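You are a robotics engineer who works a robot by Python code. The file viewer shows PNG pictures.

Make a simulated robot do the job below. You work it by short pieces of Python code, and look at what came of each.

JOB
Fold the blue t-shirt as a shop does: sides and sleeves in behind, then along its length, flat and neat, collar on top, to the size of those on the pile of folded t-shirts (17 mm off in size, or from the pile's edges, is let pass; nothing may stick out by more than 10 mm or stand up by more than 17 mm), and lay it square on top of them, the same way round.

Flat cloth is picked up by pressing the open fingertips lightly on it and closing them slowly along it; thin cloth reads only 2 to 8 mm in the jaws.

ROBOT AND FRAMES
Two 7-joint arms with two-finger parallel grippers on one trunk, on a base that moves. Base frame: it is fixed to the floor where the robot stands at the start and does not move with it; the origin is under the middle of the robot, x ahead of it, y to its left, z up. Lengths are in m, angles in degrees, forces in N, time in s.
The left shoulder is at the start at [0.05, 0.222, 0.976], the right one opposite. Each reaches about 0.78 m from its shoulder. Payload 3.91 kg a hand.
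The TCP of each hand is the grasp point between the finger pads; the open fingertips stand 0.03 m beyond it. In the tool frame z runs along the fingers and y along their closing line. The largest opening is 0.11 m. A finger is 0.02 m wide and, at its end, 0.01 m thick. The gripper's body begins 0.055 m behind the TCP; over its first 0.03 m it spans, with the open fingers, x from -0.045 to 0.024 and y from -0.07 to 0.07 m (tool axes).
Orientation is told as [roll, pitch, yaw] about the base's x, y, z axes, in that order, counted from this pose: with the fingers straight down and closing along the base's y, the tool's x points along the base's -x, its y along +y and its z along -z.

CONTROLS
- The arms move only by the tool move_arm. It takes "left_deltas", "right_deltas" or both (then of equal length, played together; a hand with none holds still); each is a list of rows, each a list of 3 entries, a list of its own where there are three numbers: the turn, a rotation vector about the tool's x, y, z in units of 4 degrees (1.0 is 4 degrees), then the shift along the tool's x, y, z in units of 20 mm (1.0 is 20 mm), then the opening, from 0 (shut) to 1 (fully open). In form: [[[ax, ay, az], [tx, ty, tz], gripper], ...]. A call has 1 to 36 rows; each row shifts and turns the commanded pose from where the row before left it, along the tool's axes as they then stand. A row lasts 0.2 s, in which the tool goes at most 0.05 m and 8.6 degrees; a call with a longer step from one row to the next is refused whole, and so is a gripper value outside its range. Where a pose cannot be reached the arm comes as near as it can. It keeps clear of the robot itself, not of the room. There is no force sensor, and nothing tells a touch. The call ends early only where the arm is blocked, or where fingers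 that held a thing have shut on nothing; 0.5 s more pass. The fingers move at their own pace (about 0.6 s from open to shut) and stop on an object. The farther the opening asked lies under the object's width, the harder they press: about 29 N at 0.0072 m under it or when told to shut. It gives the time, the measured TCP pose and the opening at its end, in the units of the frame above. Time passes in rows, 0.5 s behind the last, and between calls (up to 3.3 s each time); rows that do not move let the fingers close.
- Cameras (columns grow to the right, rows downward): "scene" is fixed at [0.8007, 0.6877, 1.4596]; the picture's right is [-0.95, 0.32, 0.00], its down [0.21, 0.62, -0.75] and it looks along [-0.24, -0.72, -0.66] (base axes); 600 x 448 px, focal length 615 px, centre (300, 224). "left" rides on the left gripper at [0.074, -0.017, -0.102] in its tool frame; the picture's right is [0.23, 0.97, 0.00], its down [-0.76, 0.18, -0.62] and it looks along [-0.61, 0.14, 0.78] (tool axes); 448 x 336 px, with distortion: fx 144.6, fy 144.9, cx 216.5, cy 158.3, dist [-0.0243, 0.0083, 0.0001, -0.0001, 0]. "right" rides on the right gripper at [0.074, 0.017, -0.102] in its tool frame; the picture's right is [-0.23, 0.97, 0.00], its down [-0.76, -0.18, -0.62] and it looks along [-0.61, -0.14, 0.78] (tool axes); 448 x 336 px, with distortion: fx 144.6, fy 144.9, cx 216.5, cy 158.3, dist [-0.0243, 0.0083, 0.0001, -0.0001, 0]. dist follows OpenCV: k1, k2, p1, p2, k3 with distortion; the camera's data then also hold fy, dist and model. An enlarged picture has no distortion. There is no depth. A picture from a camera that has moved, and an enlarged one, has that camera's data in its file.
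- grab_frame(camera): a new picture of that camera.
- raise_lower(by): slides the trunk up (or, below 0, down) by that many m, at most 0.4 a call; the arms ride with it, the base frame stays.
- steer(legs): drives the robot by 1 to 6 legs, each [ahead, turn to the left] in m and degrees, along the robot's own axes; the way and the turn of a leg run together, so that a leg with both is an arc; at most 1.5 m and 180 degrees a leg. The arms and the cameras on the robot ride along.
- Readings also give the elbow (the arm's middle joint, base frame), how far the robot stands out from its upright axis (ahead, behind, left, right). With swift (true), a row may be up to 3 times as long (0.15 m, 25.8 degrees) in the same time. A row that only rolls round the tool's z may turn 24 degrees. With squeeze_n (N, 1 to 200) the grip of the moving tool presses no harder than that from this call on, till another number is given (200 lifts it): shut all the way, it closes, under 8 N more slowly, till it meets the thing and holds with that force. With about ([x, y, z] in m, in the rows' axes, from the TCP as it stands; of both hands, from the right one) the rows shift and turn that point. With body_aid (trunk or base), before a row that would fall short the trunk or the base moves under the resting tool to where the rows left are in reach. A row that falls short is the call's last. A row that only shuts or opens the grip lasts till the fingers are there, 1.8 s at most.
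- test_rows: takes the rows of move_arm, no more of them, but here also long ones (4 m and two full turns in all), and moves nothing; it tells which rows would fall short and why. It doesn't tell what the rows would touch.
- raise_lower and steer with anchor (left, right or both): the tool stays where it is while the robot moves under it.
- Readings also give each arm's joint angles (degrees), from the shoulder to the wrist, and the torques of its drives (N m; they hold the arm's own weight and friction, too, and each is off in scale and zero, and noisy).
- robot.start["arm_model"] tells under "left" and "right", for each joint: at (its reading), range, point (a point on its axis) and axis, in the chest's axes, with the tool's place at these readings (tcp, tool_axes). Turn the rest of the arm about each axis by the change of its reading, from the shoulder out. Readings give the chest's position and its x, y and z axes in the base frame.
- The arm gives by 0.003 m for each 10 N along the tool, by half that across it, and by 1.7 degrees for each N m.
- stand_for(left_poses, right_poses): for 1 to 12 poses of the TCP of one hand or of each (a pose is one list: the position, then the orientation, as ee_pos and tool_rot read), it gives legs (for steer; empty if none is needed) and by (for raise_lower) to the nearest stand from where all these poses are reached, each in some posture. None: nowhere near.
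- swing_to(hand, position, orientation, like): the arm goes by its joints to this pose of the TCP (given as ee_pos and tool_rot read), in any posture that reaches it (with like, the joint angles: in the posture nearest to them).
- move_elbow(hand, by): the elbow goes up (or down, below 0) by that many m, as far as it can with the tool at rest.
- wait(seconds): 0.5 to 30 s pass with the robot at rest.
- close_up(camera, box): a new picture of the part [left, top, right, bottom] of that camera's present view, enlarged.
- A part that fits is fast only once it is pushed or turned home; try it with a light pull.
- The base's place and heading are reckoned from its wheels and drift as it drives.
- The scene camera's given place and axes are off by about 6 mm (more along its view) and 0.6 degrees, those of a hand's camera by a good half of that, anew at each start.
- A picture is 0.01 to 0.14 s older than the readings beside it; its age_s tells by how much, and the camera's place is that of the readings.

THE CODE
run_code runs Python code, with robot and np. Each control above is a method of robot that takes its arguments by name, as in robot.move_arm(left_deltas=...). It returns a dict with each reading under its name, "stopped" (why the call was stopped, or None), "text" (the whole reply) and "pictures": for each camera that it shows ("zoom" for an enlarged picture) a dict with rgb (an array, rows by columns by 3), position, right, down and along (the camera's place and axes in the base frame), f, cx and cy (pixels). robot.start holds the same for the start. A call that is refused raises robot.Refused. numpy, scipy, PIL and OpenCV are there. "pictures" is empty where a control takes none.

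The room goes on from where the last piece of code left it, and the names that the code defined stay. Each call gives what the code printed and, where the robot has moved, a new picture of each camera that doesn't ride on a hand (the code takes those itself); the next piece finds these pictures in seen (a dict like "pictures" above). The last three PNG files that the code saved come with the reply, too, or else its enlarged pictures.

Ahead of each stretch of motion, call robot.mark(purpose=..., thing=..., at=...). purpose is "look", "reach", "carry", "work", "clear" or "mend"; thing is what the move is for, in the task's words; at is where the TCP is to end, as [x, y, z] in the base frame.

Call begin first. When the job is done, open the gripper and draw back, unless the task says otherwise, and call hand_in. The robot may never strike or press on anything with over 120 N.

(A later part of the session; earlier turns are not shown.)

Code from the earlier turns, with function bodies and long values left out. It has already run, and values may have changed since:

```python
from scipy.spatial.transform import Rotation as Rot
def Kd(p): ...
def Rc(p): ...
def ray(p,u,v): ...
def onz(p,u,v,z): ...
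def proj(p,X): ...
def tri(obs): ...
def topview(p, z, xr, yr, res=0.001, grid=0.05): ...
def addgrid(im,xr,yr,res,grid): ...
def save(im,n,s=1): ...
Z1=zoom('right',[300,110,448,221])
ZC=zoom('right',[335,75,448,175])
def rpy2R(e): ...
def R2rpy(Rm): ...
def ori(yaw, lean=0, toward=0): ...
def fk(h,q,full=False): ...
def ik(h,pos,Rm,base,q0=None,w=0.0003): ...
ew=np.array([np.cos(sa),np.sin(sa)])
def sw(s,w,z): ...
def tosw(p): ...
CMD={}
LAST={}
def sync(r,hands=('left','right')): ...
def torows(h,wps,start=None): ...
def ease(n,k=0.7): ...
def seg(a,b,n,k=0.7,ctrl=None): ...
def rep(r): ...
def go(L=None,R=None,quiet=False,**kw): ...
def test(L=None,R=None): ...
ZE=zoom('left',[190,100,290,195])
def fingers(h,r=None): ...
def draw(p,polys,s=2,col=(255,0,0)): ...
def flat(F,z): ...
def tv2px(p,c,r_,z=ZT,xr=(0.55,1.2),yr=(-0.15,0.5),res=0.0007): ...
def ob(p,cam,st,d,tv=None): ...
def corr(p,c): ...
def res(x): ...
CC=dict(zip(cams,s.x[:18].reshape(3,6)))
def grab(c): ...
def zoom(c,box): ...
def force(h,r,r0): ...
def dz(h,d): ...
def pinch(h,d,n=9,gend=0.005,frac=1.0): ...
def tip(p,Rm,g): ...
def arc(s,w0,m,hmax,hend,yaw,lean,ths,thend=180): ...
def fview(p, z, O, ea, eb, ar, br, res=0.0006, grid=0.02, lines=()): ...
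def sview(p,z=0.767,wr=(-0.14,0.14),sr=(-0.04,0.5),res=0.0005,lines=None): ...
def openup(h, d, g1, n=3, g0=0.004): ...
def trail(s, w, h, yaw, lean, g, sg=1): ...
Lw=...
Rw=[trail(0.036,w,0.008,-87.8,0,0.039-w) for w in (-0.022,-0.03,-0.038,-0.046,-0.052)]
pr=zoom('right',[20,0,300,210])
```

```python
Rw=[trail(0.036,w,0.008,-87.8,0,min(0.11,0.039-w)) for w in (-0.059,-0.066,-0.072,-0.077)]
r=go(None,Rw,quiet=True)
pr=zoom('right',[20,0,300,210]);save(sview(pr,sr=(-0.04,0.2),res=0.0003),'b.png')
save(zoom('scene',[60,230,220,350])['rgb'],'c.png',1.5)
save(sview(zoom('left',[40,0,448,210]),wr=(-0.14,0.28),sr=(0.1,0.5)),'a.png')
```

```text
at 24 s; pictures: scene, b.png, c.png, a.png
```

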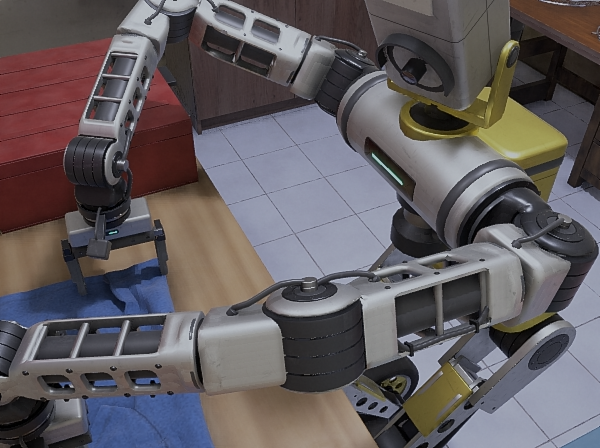

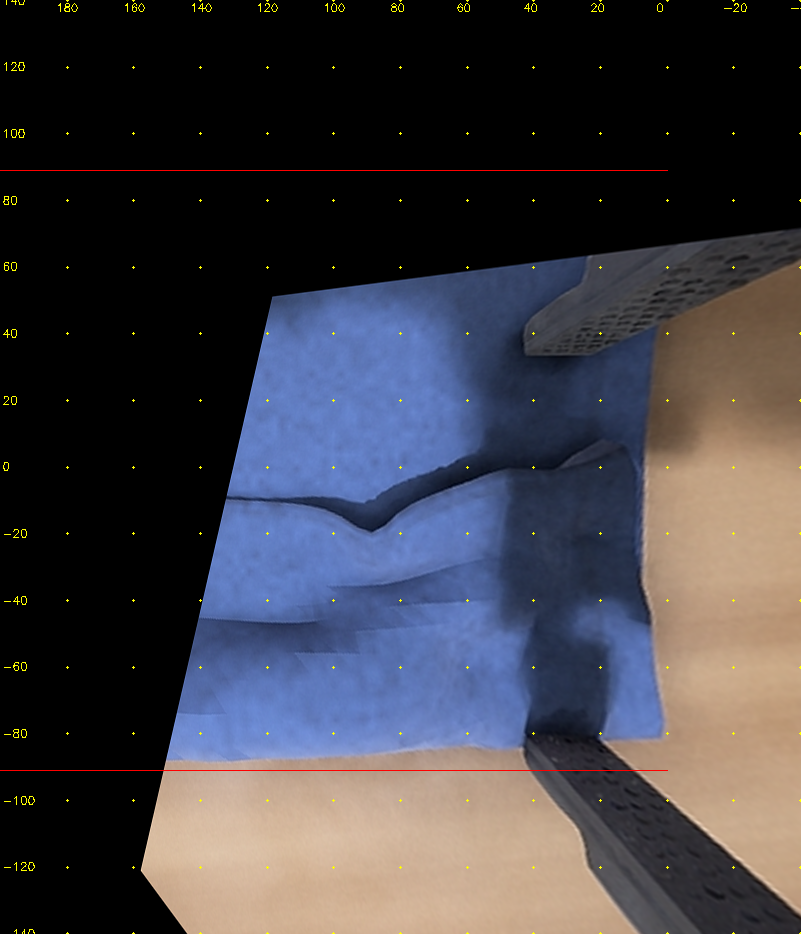

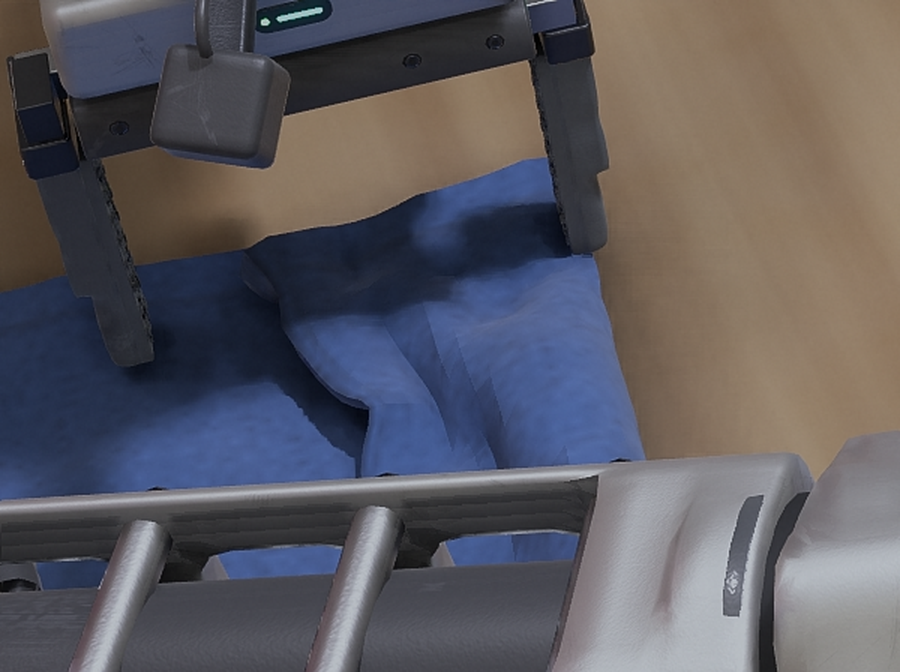

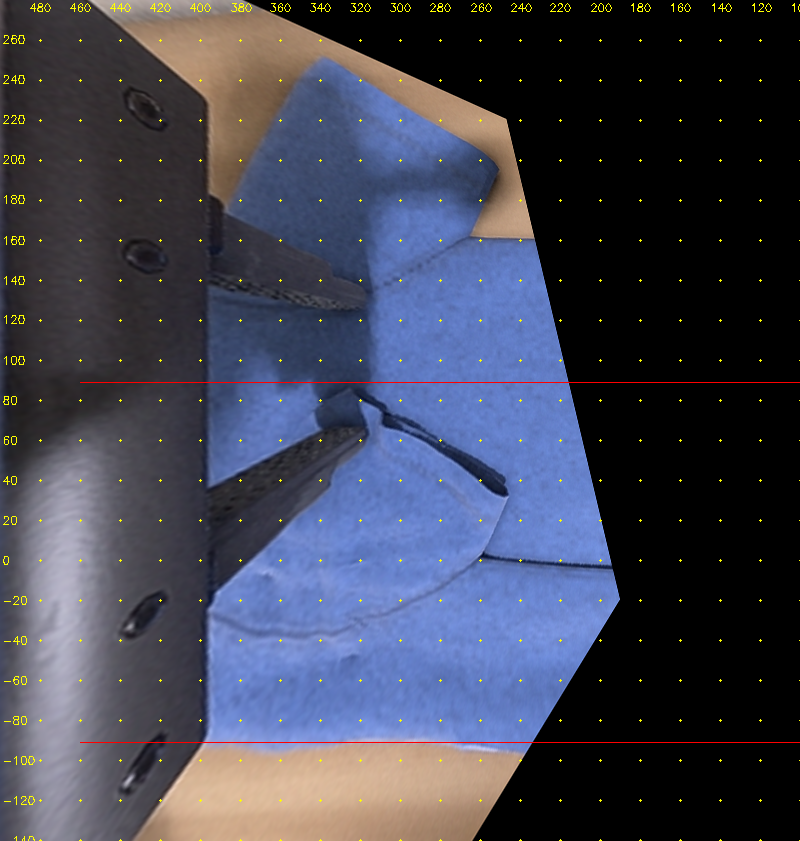

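```python
robot.mark(purpose="reach",thing="far sleeve and far hem corner of the blue t-shirt",at=sw(0.335,0.09,0.93).tolist())
a=CMD['left'];b=CMD['right']
Lw=seg(a,(sw(0.34,0.085,0.93),ori(92.2),0.035),7,ctrl=a[0]+[0,0,0.07])
Rw=seg(b,(sw(0.04,0.02,0.93),ori(-87.8),0.035),7,ctrl=b[0]+[0,0,0.09])
Rw=[(p,Rm,0.11 if i<2 else 0.11-(0.075*(i-1)/5)) for i,(p,Rm,g) in enumerate(Rw)]
r=go(Lw,Rw)
P4={c:grab(c) for c in ['left','right','scene']}
save(P4['left']['rgb'],'l.png',2);save(P4['right']['rgb'],'r.png',2)
save(zoom('scene',[330,100,600,448])['rgb'],'c.png',2)
```

```text
left [0.9448, 0.2975, 0.9305] [-0.1, 0.0, 92.2] gap 0.0365 err mm [-0.6  0.5  0.5] 
    q [111.5, 6.6, -113.7, 34.3, -61.0, 96.3, -70.9] tq [22.91, 0.29, 4.02, -2.06, 0.2, -0.02, -0.01] elb [0.667, 0.363, 1.079]
right [0.8916, -0.0052, 0.9304] [0.1, 0.1, -87.6] gap 0.0351 err mm [-0.3  0.1  0.4] 
    q [125.1, 27.2, -118.4, 78.9, -57.7, 86.6, -41.5] tq [16.09, -1.96, 5.17, -1.77, -0.06, -0.04, 0.03] elb [0.697, -0.219, 1.126]
t 26.2 base [0.3721, 0.0799, 8.0] chest [0.373, 0.0818, 0.977]
at 26 s; pictures: scene, l.png, r.png, c.png
```

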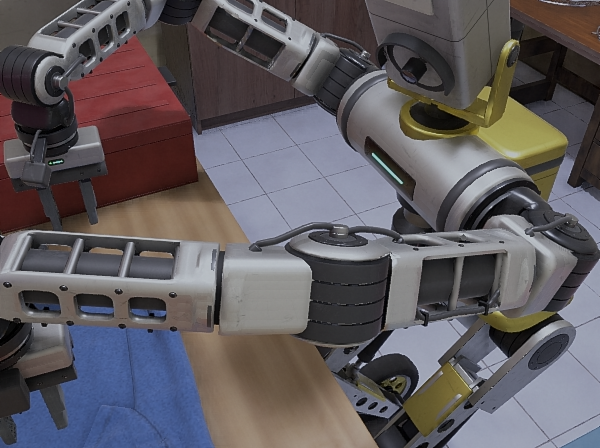

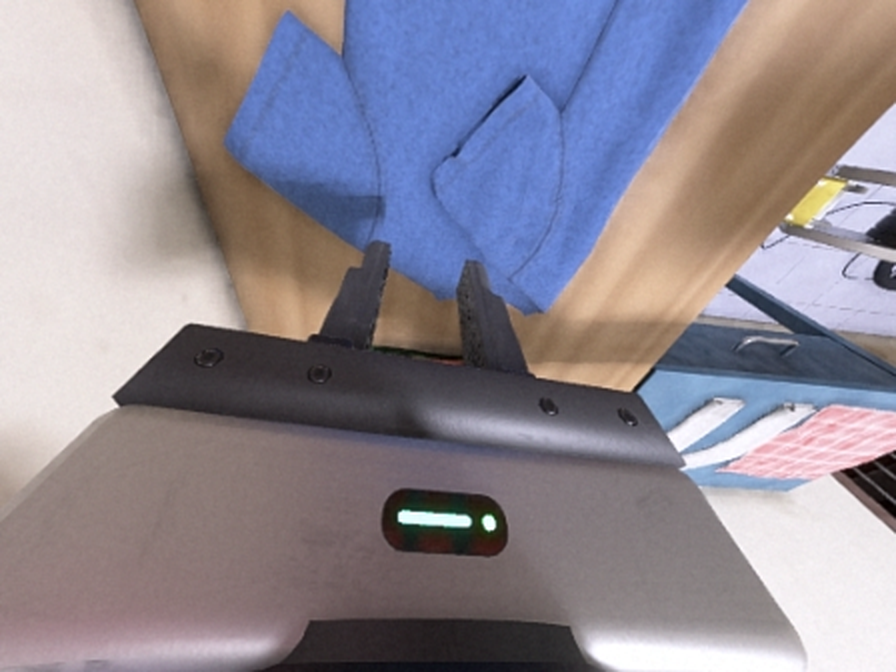

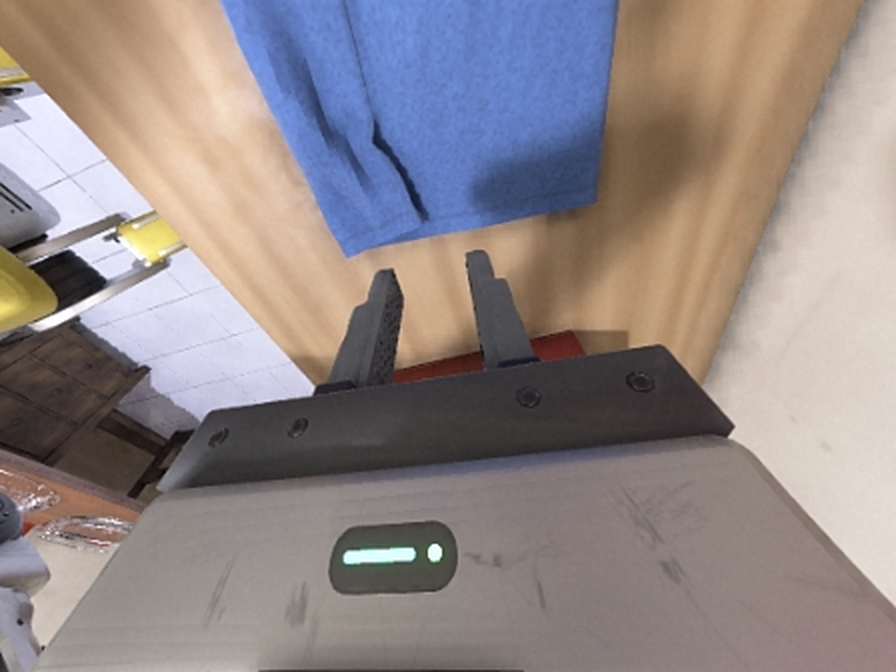

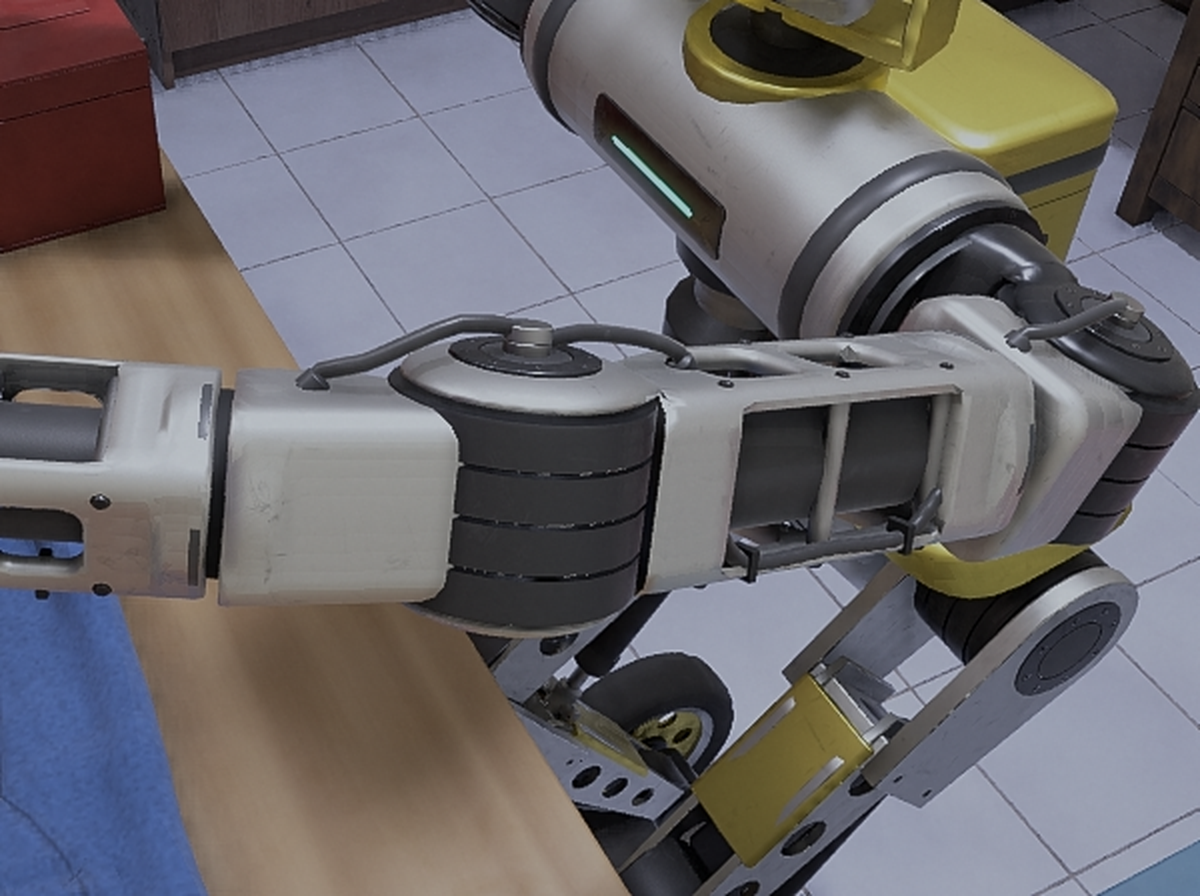

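```python
pl=zoom('left',[70,0,390,200]);pr=zoom('right',[90,0,448,200])
A=sview(pl,z=0.767,wr=(-0.14,0.34),sr=(-0.04,0.5),res=0.0005);B=sview(pr,z=0.767,wr=(-0.14,0.34),sr=(-0.04,0.5),res=0.0005)
A[:,620:]=B[:,620:];save(A,'a.png')
print('wall',onz(P4['left'],67,5,0.76),onz(P4['left'],122,160,0.76),onz(P4['right'],430,5,0.76),onz(P4['right'],352,190,0.76))
print('edge',onz(P4['left'],447,52,0.76),onz(P4['left'],322,188,0.76),onz(P4['right'],2,15,0.76),onz(P4['right'],155,195,0.76))
def onplane(p,u,v,yb,base=(0.373,0.0818,8.0)):
    o,d=ray(p,u,v);Rb=Rot.from_euler('z',base[2],degrees=True).as_matrix()
    o=Rb.T@(o-[base[0],base[1],0]);d=Rb.T@d;return o+d*(yb-o[1])/d[1]
Sx=P4['scene']
print('chest bar',onplane(Sx,389,168,0),'waist',onplane(Sx,392,232,0),onplane(Sx,394,250,0),onplane(Sx,394,250,-0.03))
print('hip',onplane(Sx,549,349,0.16),'thigh',onplane(Sx,485,375,0.16),onplane(Sx,505,330,0.13))
```

```text
wall [1.1594 0.2394 0.76  ] [1.1236 0.4994 0.76  ] [1.1818 0.0548 0.76  ] [ 1.2317 -0.3275  0.76  ]
edge [0.6195 0.1442 0.76  ] [0.5769 0.4606 0.76  ] [0.6323 0.1495 0.76  ] [ 0.6616 -0.2418  0.76  ]
chest bar [0.1075 0.     0.9717] waist [0.0878 0.     0.8491] [0.0793 0.     0.8088] [ 0.0552 -0.03    0.7725]
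hip [-0.1466  0.16    0.6211] thigh [-0.0081  0.16    0.6362] [-0.0598  0.13    0.6857]
at 26 s; pictures: a.png
```

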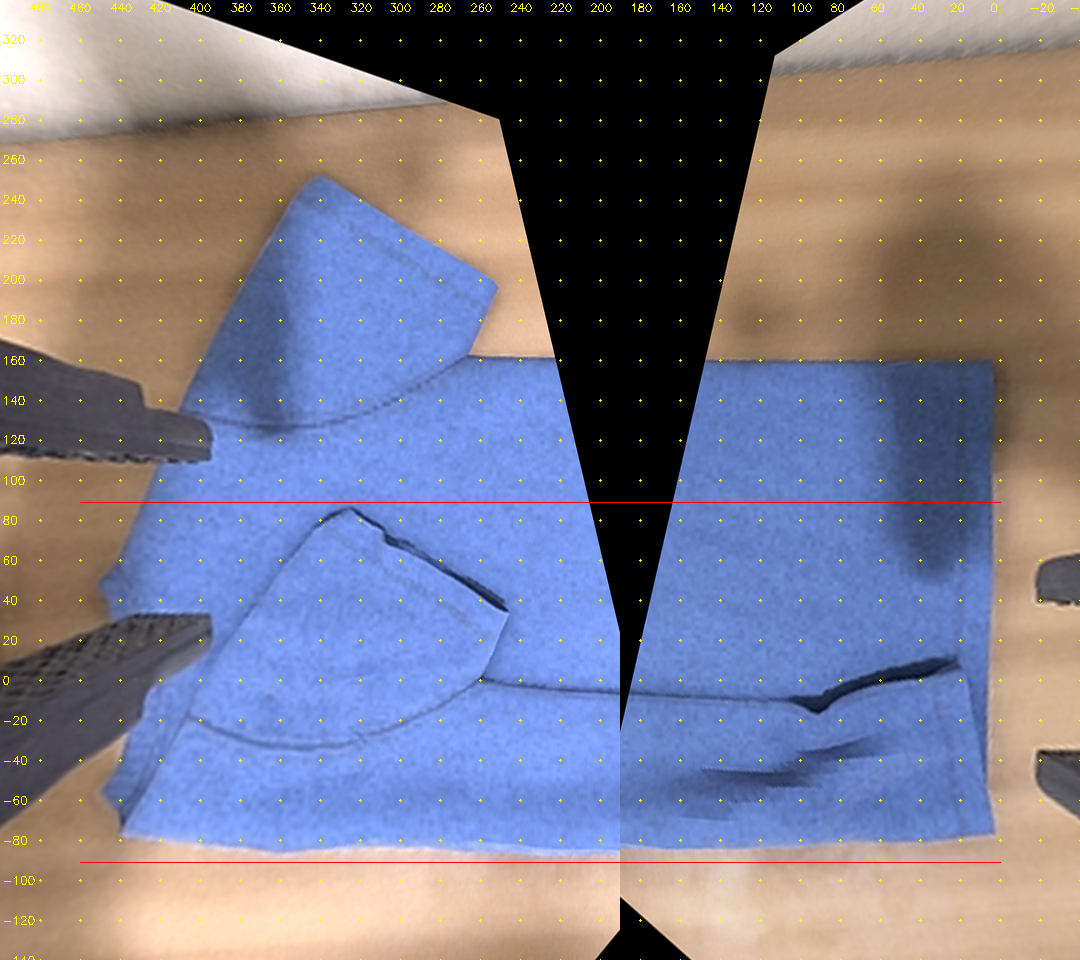

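```python
pa=np.radians(12.0); pe=np.array([np.cos(pa),np.sin(pa)]); pf=np.array([-np.sin(pa),np.cos(pa)]); PO=np.array([0.89,0.568])
def pview(p,z,ar=(-0.16,0.16),br=(-0.15,0.15),res=0.0005,lines=()): return fview(p,z,PO,pe,pf,ar,br,res,lines=lines)
save(np.hstack([pview(corr(ZE,CC['left']),0.790),pview(corr(ZC,CC['right']),0.790)]),'a.png')
save(np.hstack([pview(corr(ZC,CC['right']),0.762),pview(corr(Z1,CC['right']),0.762)]),'b.png')
# housing corners in the tool frame (on the plane x=0.02)
r=LAST['r']
for u,v in [(57,202),(342,233),(94,162),(320,196)]:
    o,d=ray(P4['left'],u,v);Rm=rpy2R(r['left_tool_rot']);o=Rm.T@(o-r['left_ee_pos']);d=Rm.T@d
    print([(o+d*(x-o[0])/d[0]).round(3) for x in (0.016,0.022)])
```

```text
[array([ 0.016, -0.059, -0.071]), array([ 0.022, -0.054, -0.074])]
[array([ 0.016,  0.061, -0.07 ]), array([ 0.022,  0.052, -0.073])]
[array([ 0.016, -0.06 , -0.049]), array([ 0.022, -0.055, -0.055])]
[array([ 0.016,  0.063, -0.048]), array([ 0.022,  0.054, -0.054])]
at 26 s; pictures: a.png, b.png
```

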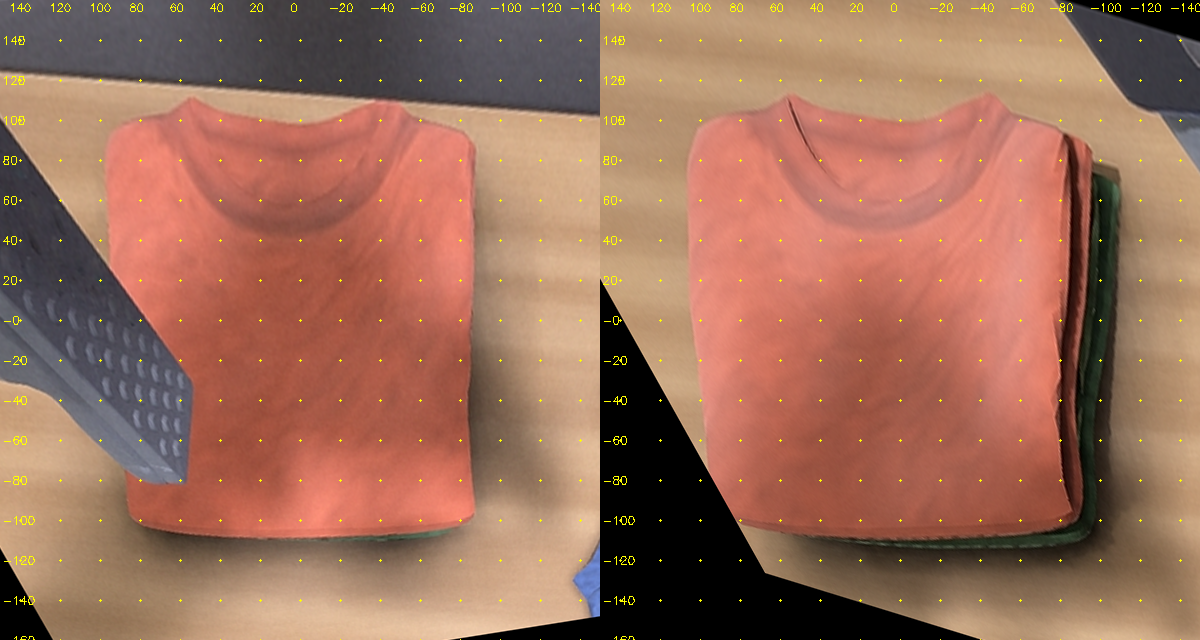

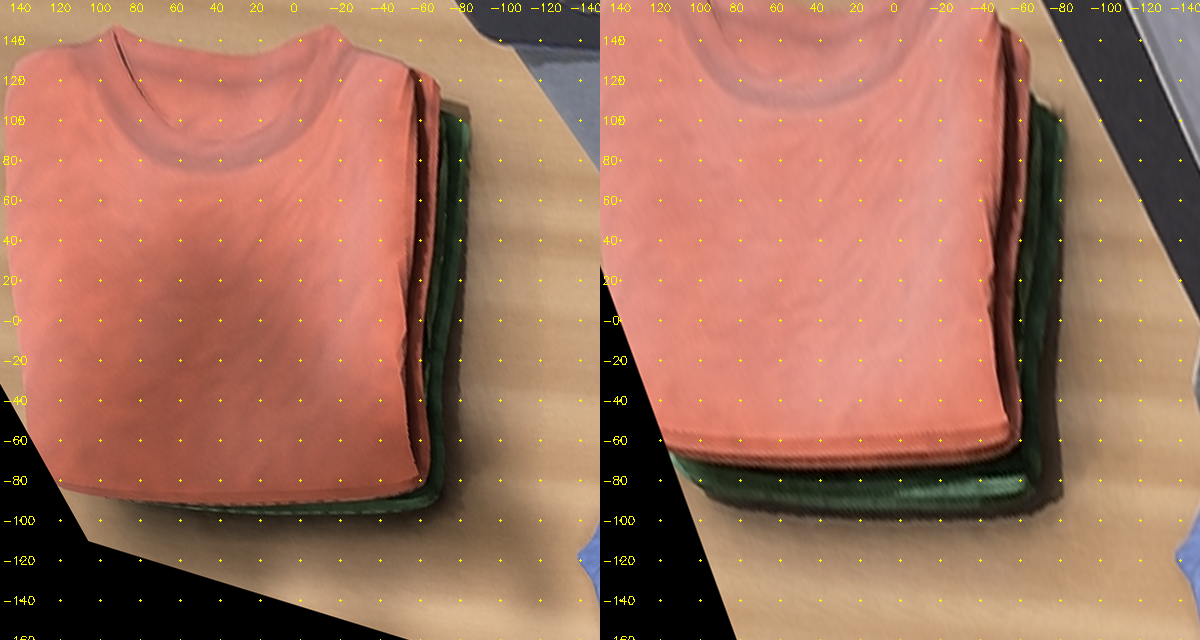

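```python
robot.mark(purpose="reach",thing="far sleeve and far hem corner of the blue t-shirt",at=sw(0.333,0.213,0.791).tolist())
r=robot.steer(legs=[[0.12,0]]); sync(r); rep(r)
P5={c:grab(c) for c in ['left','right']}
pl=zoom('left',[100,0,420,200]);pr=zoom('right',[60,0,400,200])
LN=[[(-0.084,0),(-0.084,0.46)],[(0.094,0),(0.094,0.46)]]
A=sview(pl,z=0.764,wr=(-0.14,0.34),lines=LN);B=sview(pr,z=0.764,wr=(-0.14,0.34),lines=LN)
A[:,620:]=B[:,620:];save(A,'a.png');save(P5['left']['rgb'],'l.png',2)
```

```text
left [1.0658, 0.3096, 0.9299] [0.0, -0.1, 91.8] gap 0.0365 err mm [0. 0. 0.] 
    q [111.5, 6.5, -113.7, 34.3, -61.0, 96.3, -70.9] tq [22.83, 0.84, 3.91, -1.86, 0.19, -0.07, 0.0] elb [0.788, 0.378, 1.078]
right [1.01, 0.0077, 0.9299] [0.1, 0.1, -88.1] gap 0.0351 err mm [0. 0. 0.] 
    q [125.1, 27.2, -118.5, 79.0, -57.8, 86.5, -41.4] tq [16.25, -1.75, 5.14, -1.99, -0.04, -0.04, -0.02] elb [0.813, -0.204, 1.126]
t 33.1 base [0.496, 0.0966, 7.7] chest [0.4922, 0.0985, 0.977]
at 33 s; pictures: scene, a.png, l.png
```

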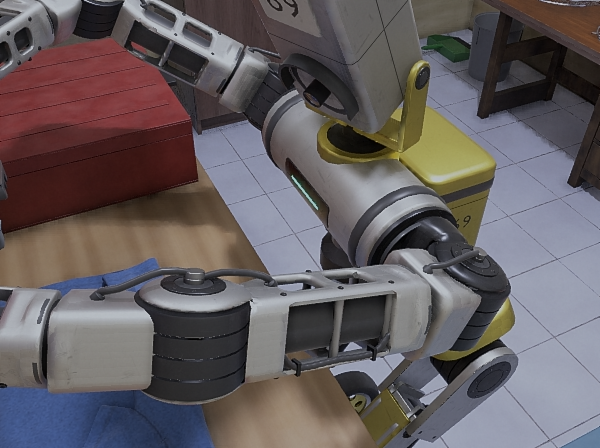

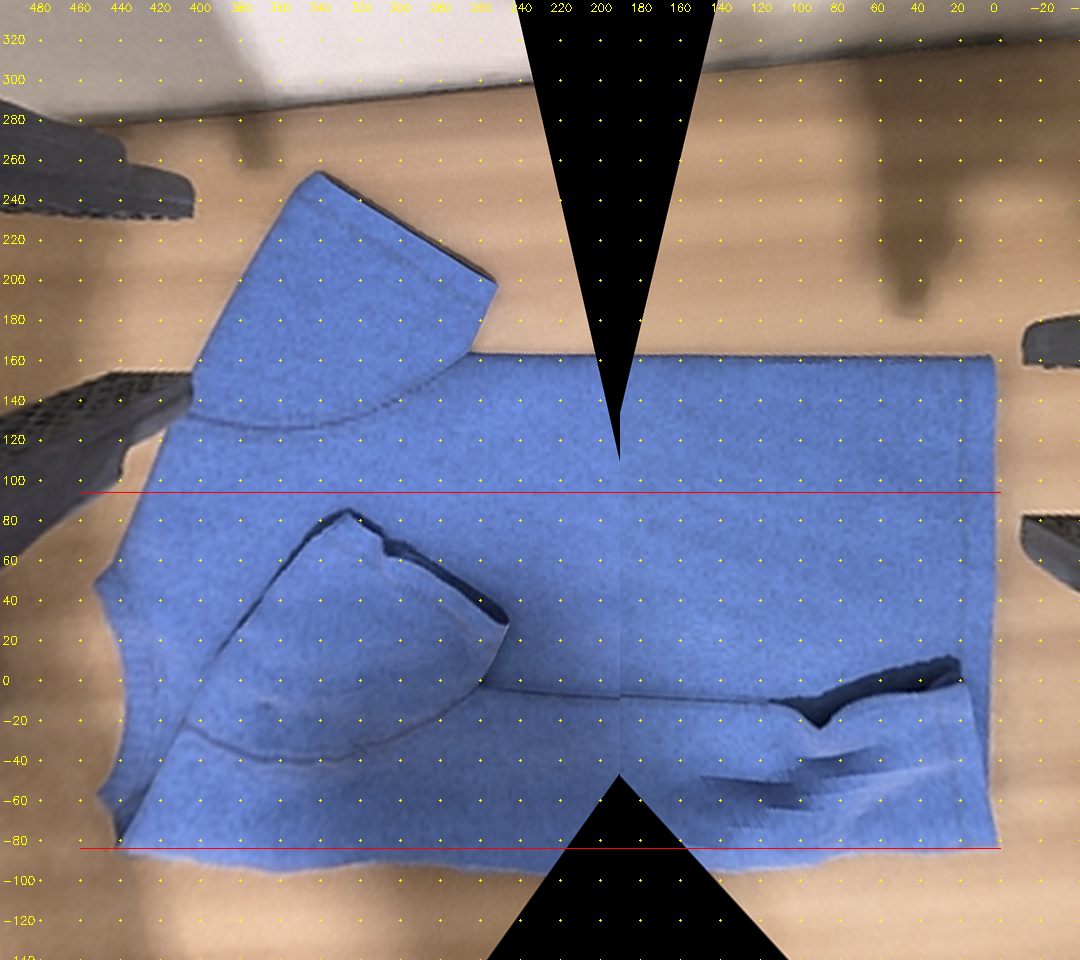

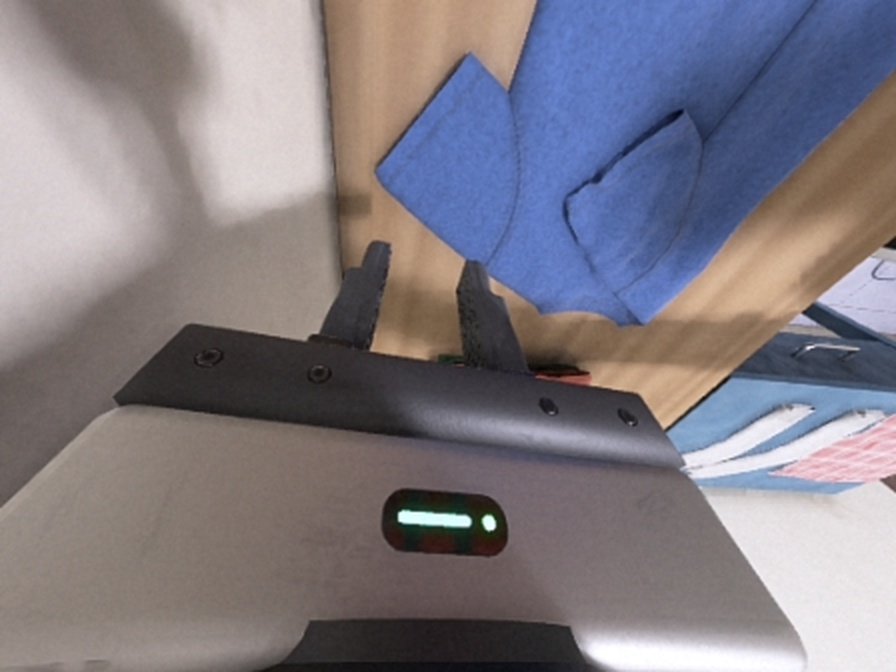

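```python
gL=sw(0.333,0.213,0.80); gR=sw(0.036,0.140,0.80)
Lw=seg(CMD['left'],(gL,ori(92.2),0.032),7,k=0.6); Rw=seg(CMD['right'],(gR,ori(-87.8),0.028),7,k=0.6)
for W in (Lw,Rw):
    p,Rm,g=W[-1]
    for z in (0.795,0.792,0.790): W.append((np.r_[p[:2],z],Rm,g))
Lw=[(p,Rm,0.032) for p,Rm,g in Lw];Rw=[(p,Rm,0.028) for p,Rm,g in Rw]
test(Lw,Rw)
r=go(Lw,Rw)
save(zoom('left',[160,70,280,160])['rgb'],'a.png',2);save(zoom('right',[165,80,285,170])['rgb'],'b.png',2)
```

```text
every row is in reach
left [1.0734, 0.2948, 0.7931] [-0.2, 0.0, 92.3] gap 0.0324 err mm [-0.2 -0.1  3.1] 
    q [99.3, 7.7, -115.5, 41.4, -65.6, 81.4, -65.5] tq [19.46, -0.28, 3.82, -1.34, 0.17, -0.19, 0.0] elb [0.802, 0.386, 1.017]
right [1.0119, -0.0047, 0.7921] [0.1, 0.1, -87.6] gap 0.0281 err mm [-0.1 -0.   2.1] 
    q [113.1, 29.9, -124.4, 86.2, -67.3, 70.3, -38.6] tq [14.22, -2.13, 4.62, -1.06, -0.05, -0.12, 0.03] elb [0.836, -0.215, 1.0709]
t 36.2 base [0.496, 0.0966, 7.7] chest [0.4914, 0.0984, 0.9772]
at 37 s; pictures: scene, a.png, b.png
```

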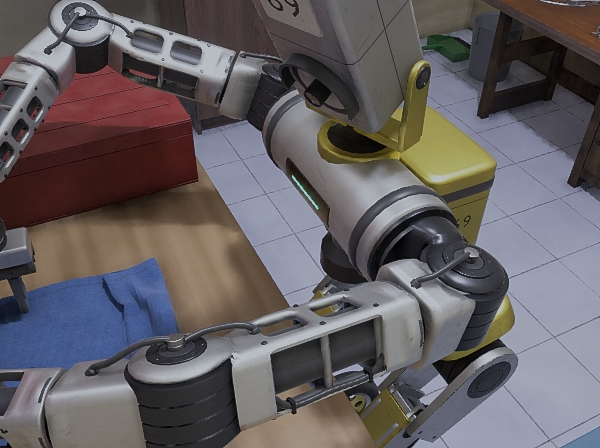

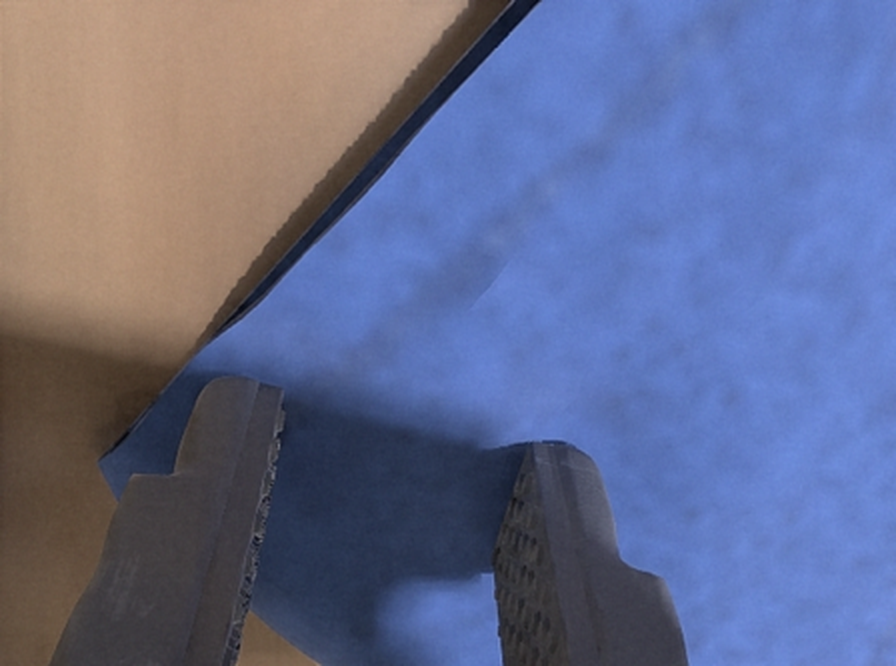

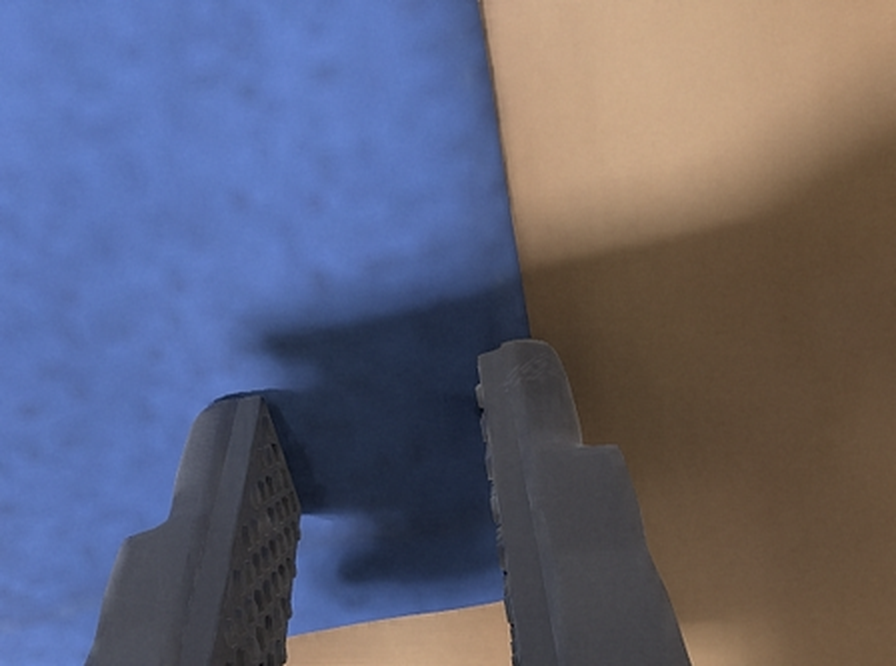

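```python
robot.mark(purpose="work",thing="far side and sleeve of the blue t-shirt",at=sw(0.333,0.0,0.81).tolist())
r=go(pinch('left',-ew,n=7),pinch('right',-ew,n=7))
if min(r['left_finger_gap'],r['right_finger_gap'])>0.0012:
    wl=tosw(CMD['left'][0])[1]; wr_=tosw(CMD['right'][0])[1]; print(wl,wr_)
    ths=[8,20,33,46,60,75,90]
    r=go(arc(0.333,wl,0.101,0.085,0.017,92.2,-25,ths),arc(0.036,wr_,0.099,0.030,0.017,-87.8,-40,ths))
save(grab('left')['rgb'],'l.png',2);save(grab('right')['rgb'],'r.png',2)
```

```text
left [1.0606, 0.2944, 0.793] [-0.6, 0.0, 92.2] gap 0.0051 err mm [ 0.5 -0.   3. ] 
    q [101.2, 11.4, -115.8, 50.0, -66.4, 79.3, -61.4] tq [18.53, -0.22, 4.17, -0.82, 0.52, 0.13, 0.02] elb [0.796, 0.404, 1.026]
right [1.0006, -0.0048, 0.7922] [0.3, 0.0, -87.6] gap 0.003 err mm [0.1 0.3 2.2] 
    q [114.1, 31.0, -124.6, 89.7, -68.2, 69.7, -36.3] tq [14.16, -1.58, 4.21, -0.96, -0.02, 0.09, -0.03] elb [0.832, -0.221, 1.074]
t 43.8 base [0.496, 0.0966, 7.7] chest [0.4916, 0.0985, 0.977]
0.19950000000000007 0.12850000000000006
left [0.9556, 0.2905, 0.8858] [-10.2, 0.2, 92.3] gap 0.0032 err mm [-0.8  0.1  0.3] 
    q [122.8, 30.9, -116.4, 95.9, -71.0, 73.7, -37.4] tq [18.02, -1.03, 6.84, -2.17, 0.09, -0.08, -0.05] elb [0.72, 0.492, 1.113]
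right [0.9628, -0.0064, 0.8306] [15.9, 0.0, -87.7] gap 0.0027 err mm [0.  0.1 0.8] 
    q [124.4, 38.3, -125.1, 112.6, -85.3, 64.6, -16.2] tq [13.02, -3.11, 5.4, -1.56, -0.22, -0.04, -0.05] elb [0.799, -0.258, 1.106]
t 45.9 base [0.496, 0.0966, 7.7] chest [0.492, 0.0985, 0.9774]
at 46 s; pictures: scene, l.png, r.png
```

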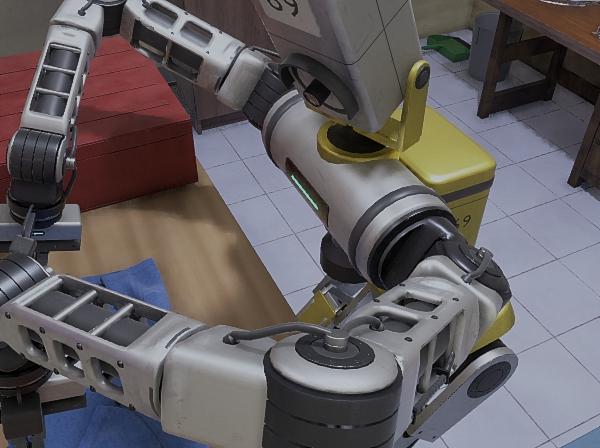

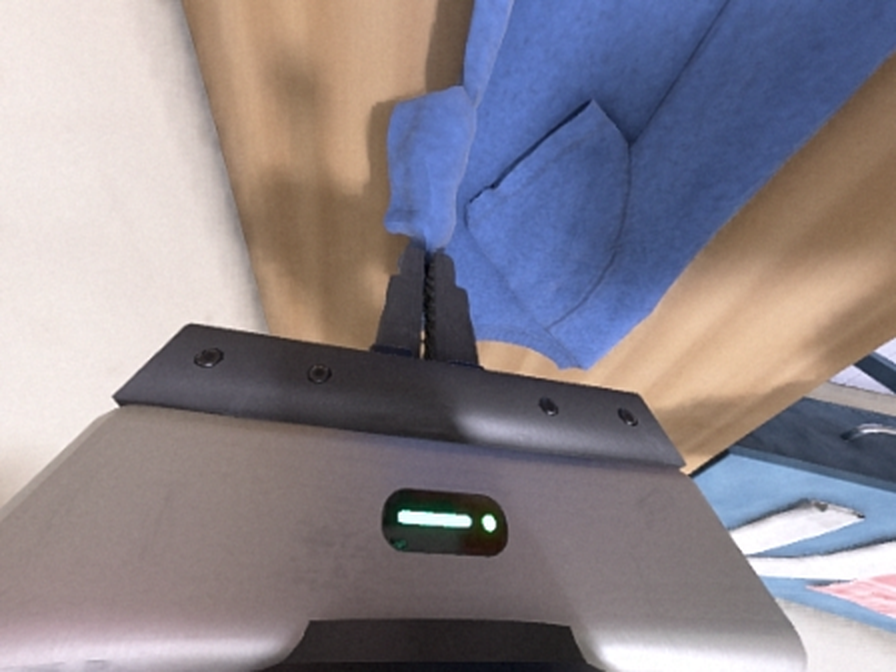

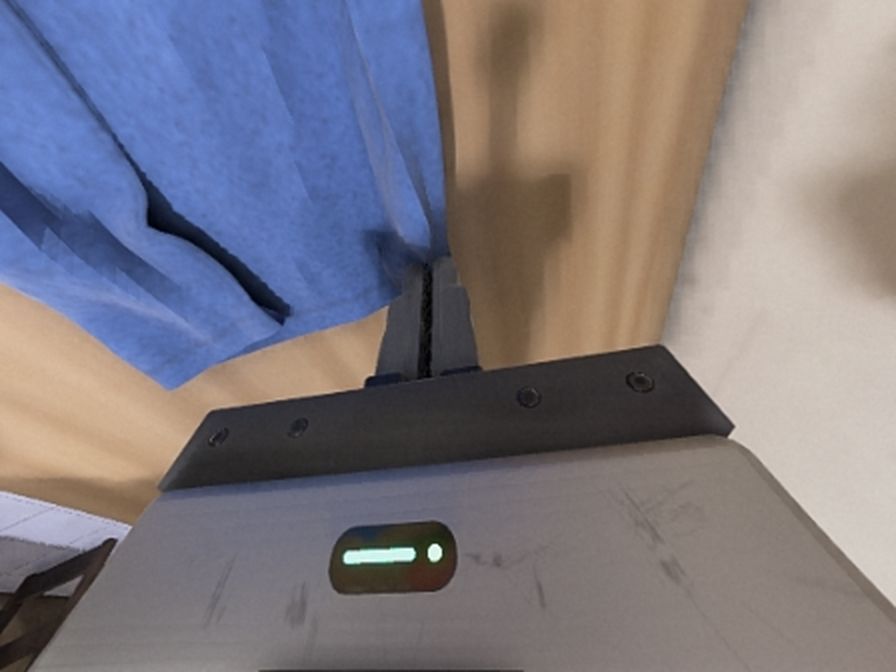

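```python
ths=[104,118,132,145,157,168,176,180]
r=go(arc(0.333,wl,0.101,0.085,0.017,92.2,-25,ths),arc(0.036,wr_,0.099,0.030,0.017,-87.8,-40,ths))
save(grab('left')['rgb'],'l.png',2);save(grab('right')['rgb'],'r.png',2)
LN=[[(-0.082,0),(-0.082,0.46)],[(0.096,0),(0.096,0.46)]]
pl=zoom('left',[60,0,400,220]);pr=zoom('right',[40,0,380,220])
A=sview(pl,z=0.77,wr=(-0.14,0.18),lines=LN);B=sview(pr,z=0.77,wr=(-0.14,0.18),lines=LN)
A[:,620:]=B[:,620:];save(A,'a.png')
```

```text
left [0.8493, 0.2865, 0.8068] [-25.1, 0.0, 92.1] gap 0.003 err mm [-1.2  0.1  0.1] 
    q [125.4, 40.3, -126.9, 135.3, -106.9, 61.1, 1.5] tq [12.97, -1.63, 5.59, -1.04, -0.38, 0.03, 0.05] elb [0.687, 0.53, 1.104]
right [0.9223, -0.0077, 0.8026] [40.1, 0.0, -87.6] gap 0.0027 err mm [0.  0.4 0.1] 
    q [117.5, 42.0, -126.2, 136.8, -130.2, 72.3, 19.6] tq [11.12, -2.07, 4.6, -0.26, -0.55, 0.26, 0.03] elb [0.805, -0.273, 1.073]
t 48.4 base [0.496, 0.0966, 7.7] chest [0.492, 0.0985, 0.9765]
at 49 s; pictures: scene, l.png, r.png, a.png
```

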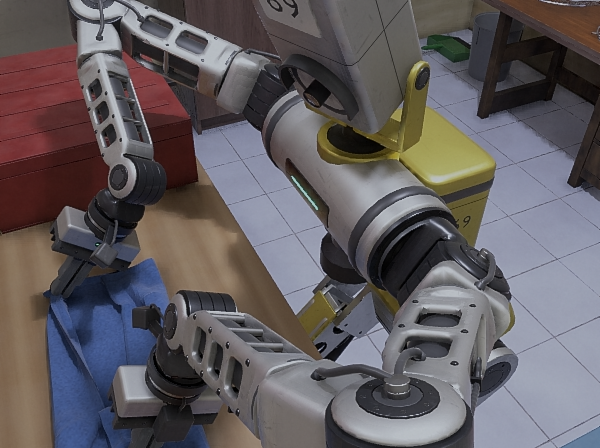

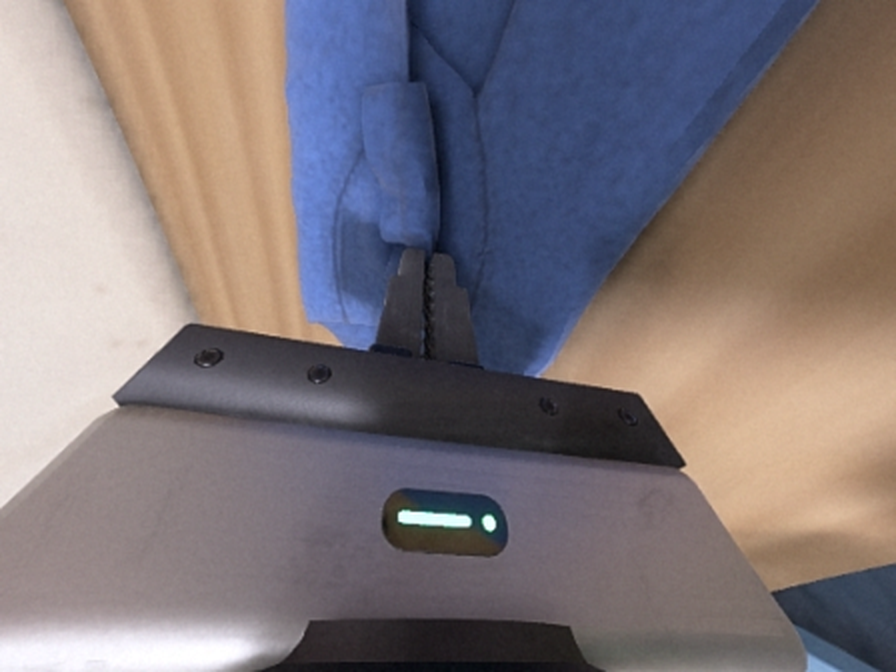

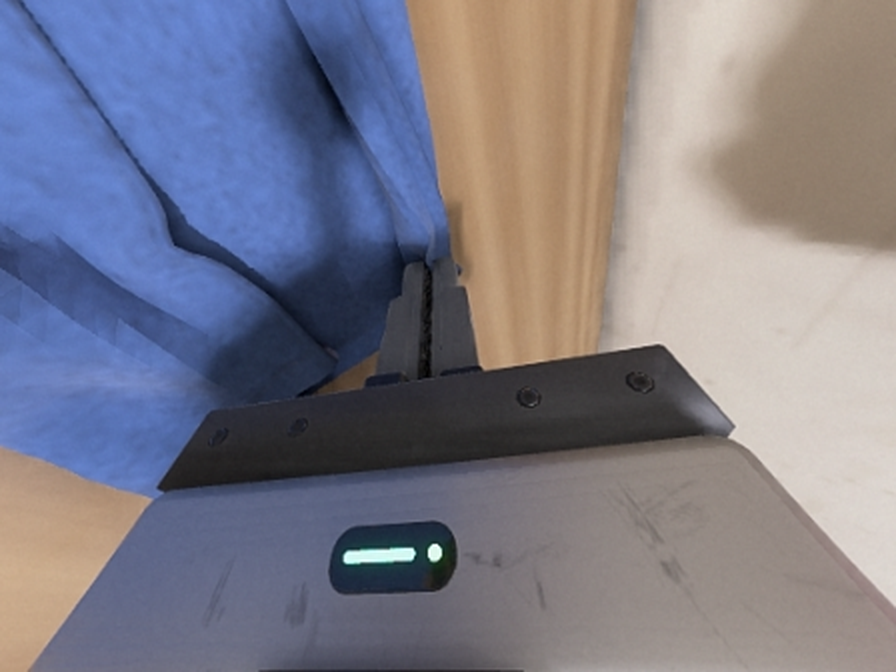

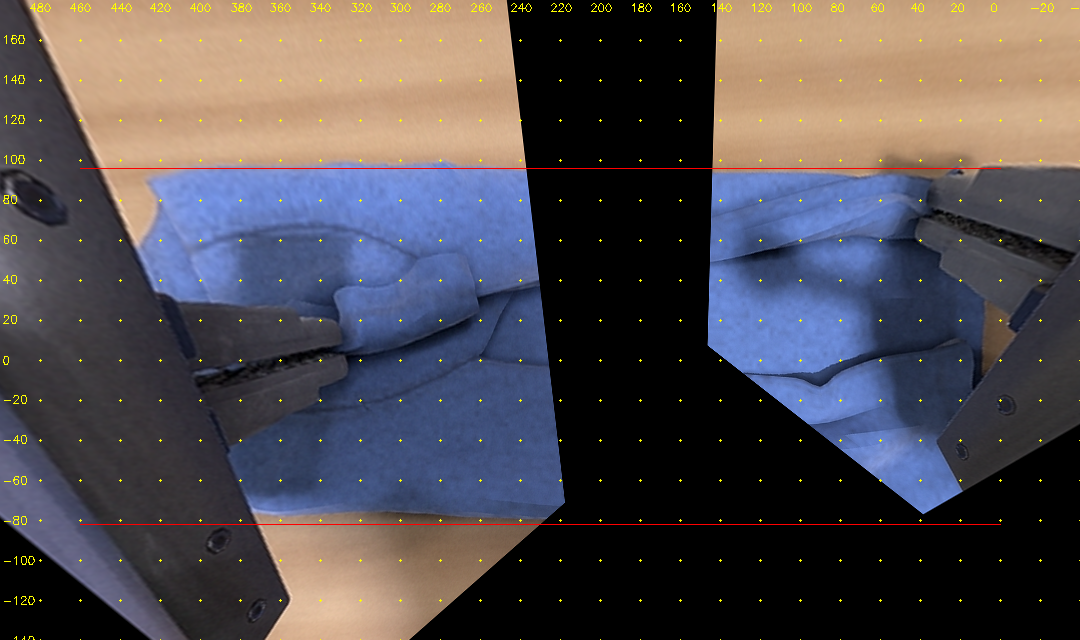

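```python
r=go(openup('left',-ew,0.038),openup('right',-ew,0.022))
save(zoom('left',[120,20,300,180])['rgb'],'l.png',2);save(zoom('right',[130,40,290,180])['rgb'],'r.png',2)
save(zoom('scene',[10,240,190,380])['rgb'],'c.png',1.5)
```

```text
left [0.8658, 0.2866, 0.8137] [-25.1, 0.0, 92.1] gap 0.0381 err mm [-0.1 -0.4 -0.2] 
    q [125.9, 39.3, -126.8, 131.7, -104.4, 60.0, -1.7] tq [14.17, -0.75, 5.95, -0.97, -0.27, -0.04, -0.04] elb [0.689, 0.526, 1.109]
right [0.9292, -0.008, 0.8084] [40.1, 0.0, -87.6] gap 0.0216 err mm [ 0.  -0.2  0.1] 
    q [118.2, 42.3, -125.8, 135.6, -128.9, 71.4, 17.7] tq [11.31, -1.81, 4.66, -0.58, -0.53, 0.06, -0.06] elb [0.803, -0.275, 1.076]
t 50.2 base [0.496, 0.0966, 7.7] chest [0.4919, 0.0985, 0.9776]
at 50 s; pictures: scene, l.png, r.png, c.png
```

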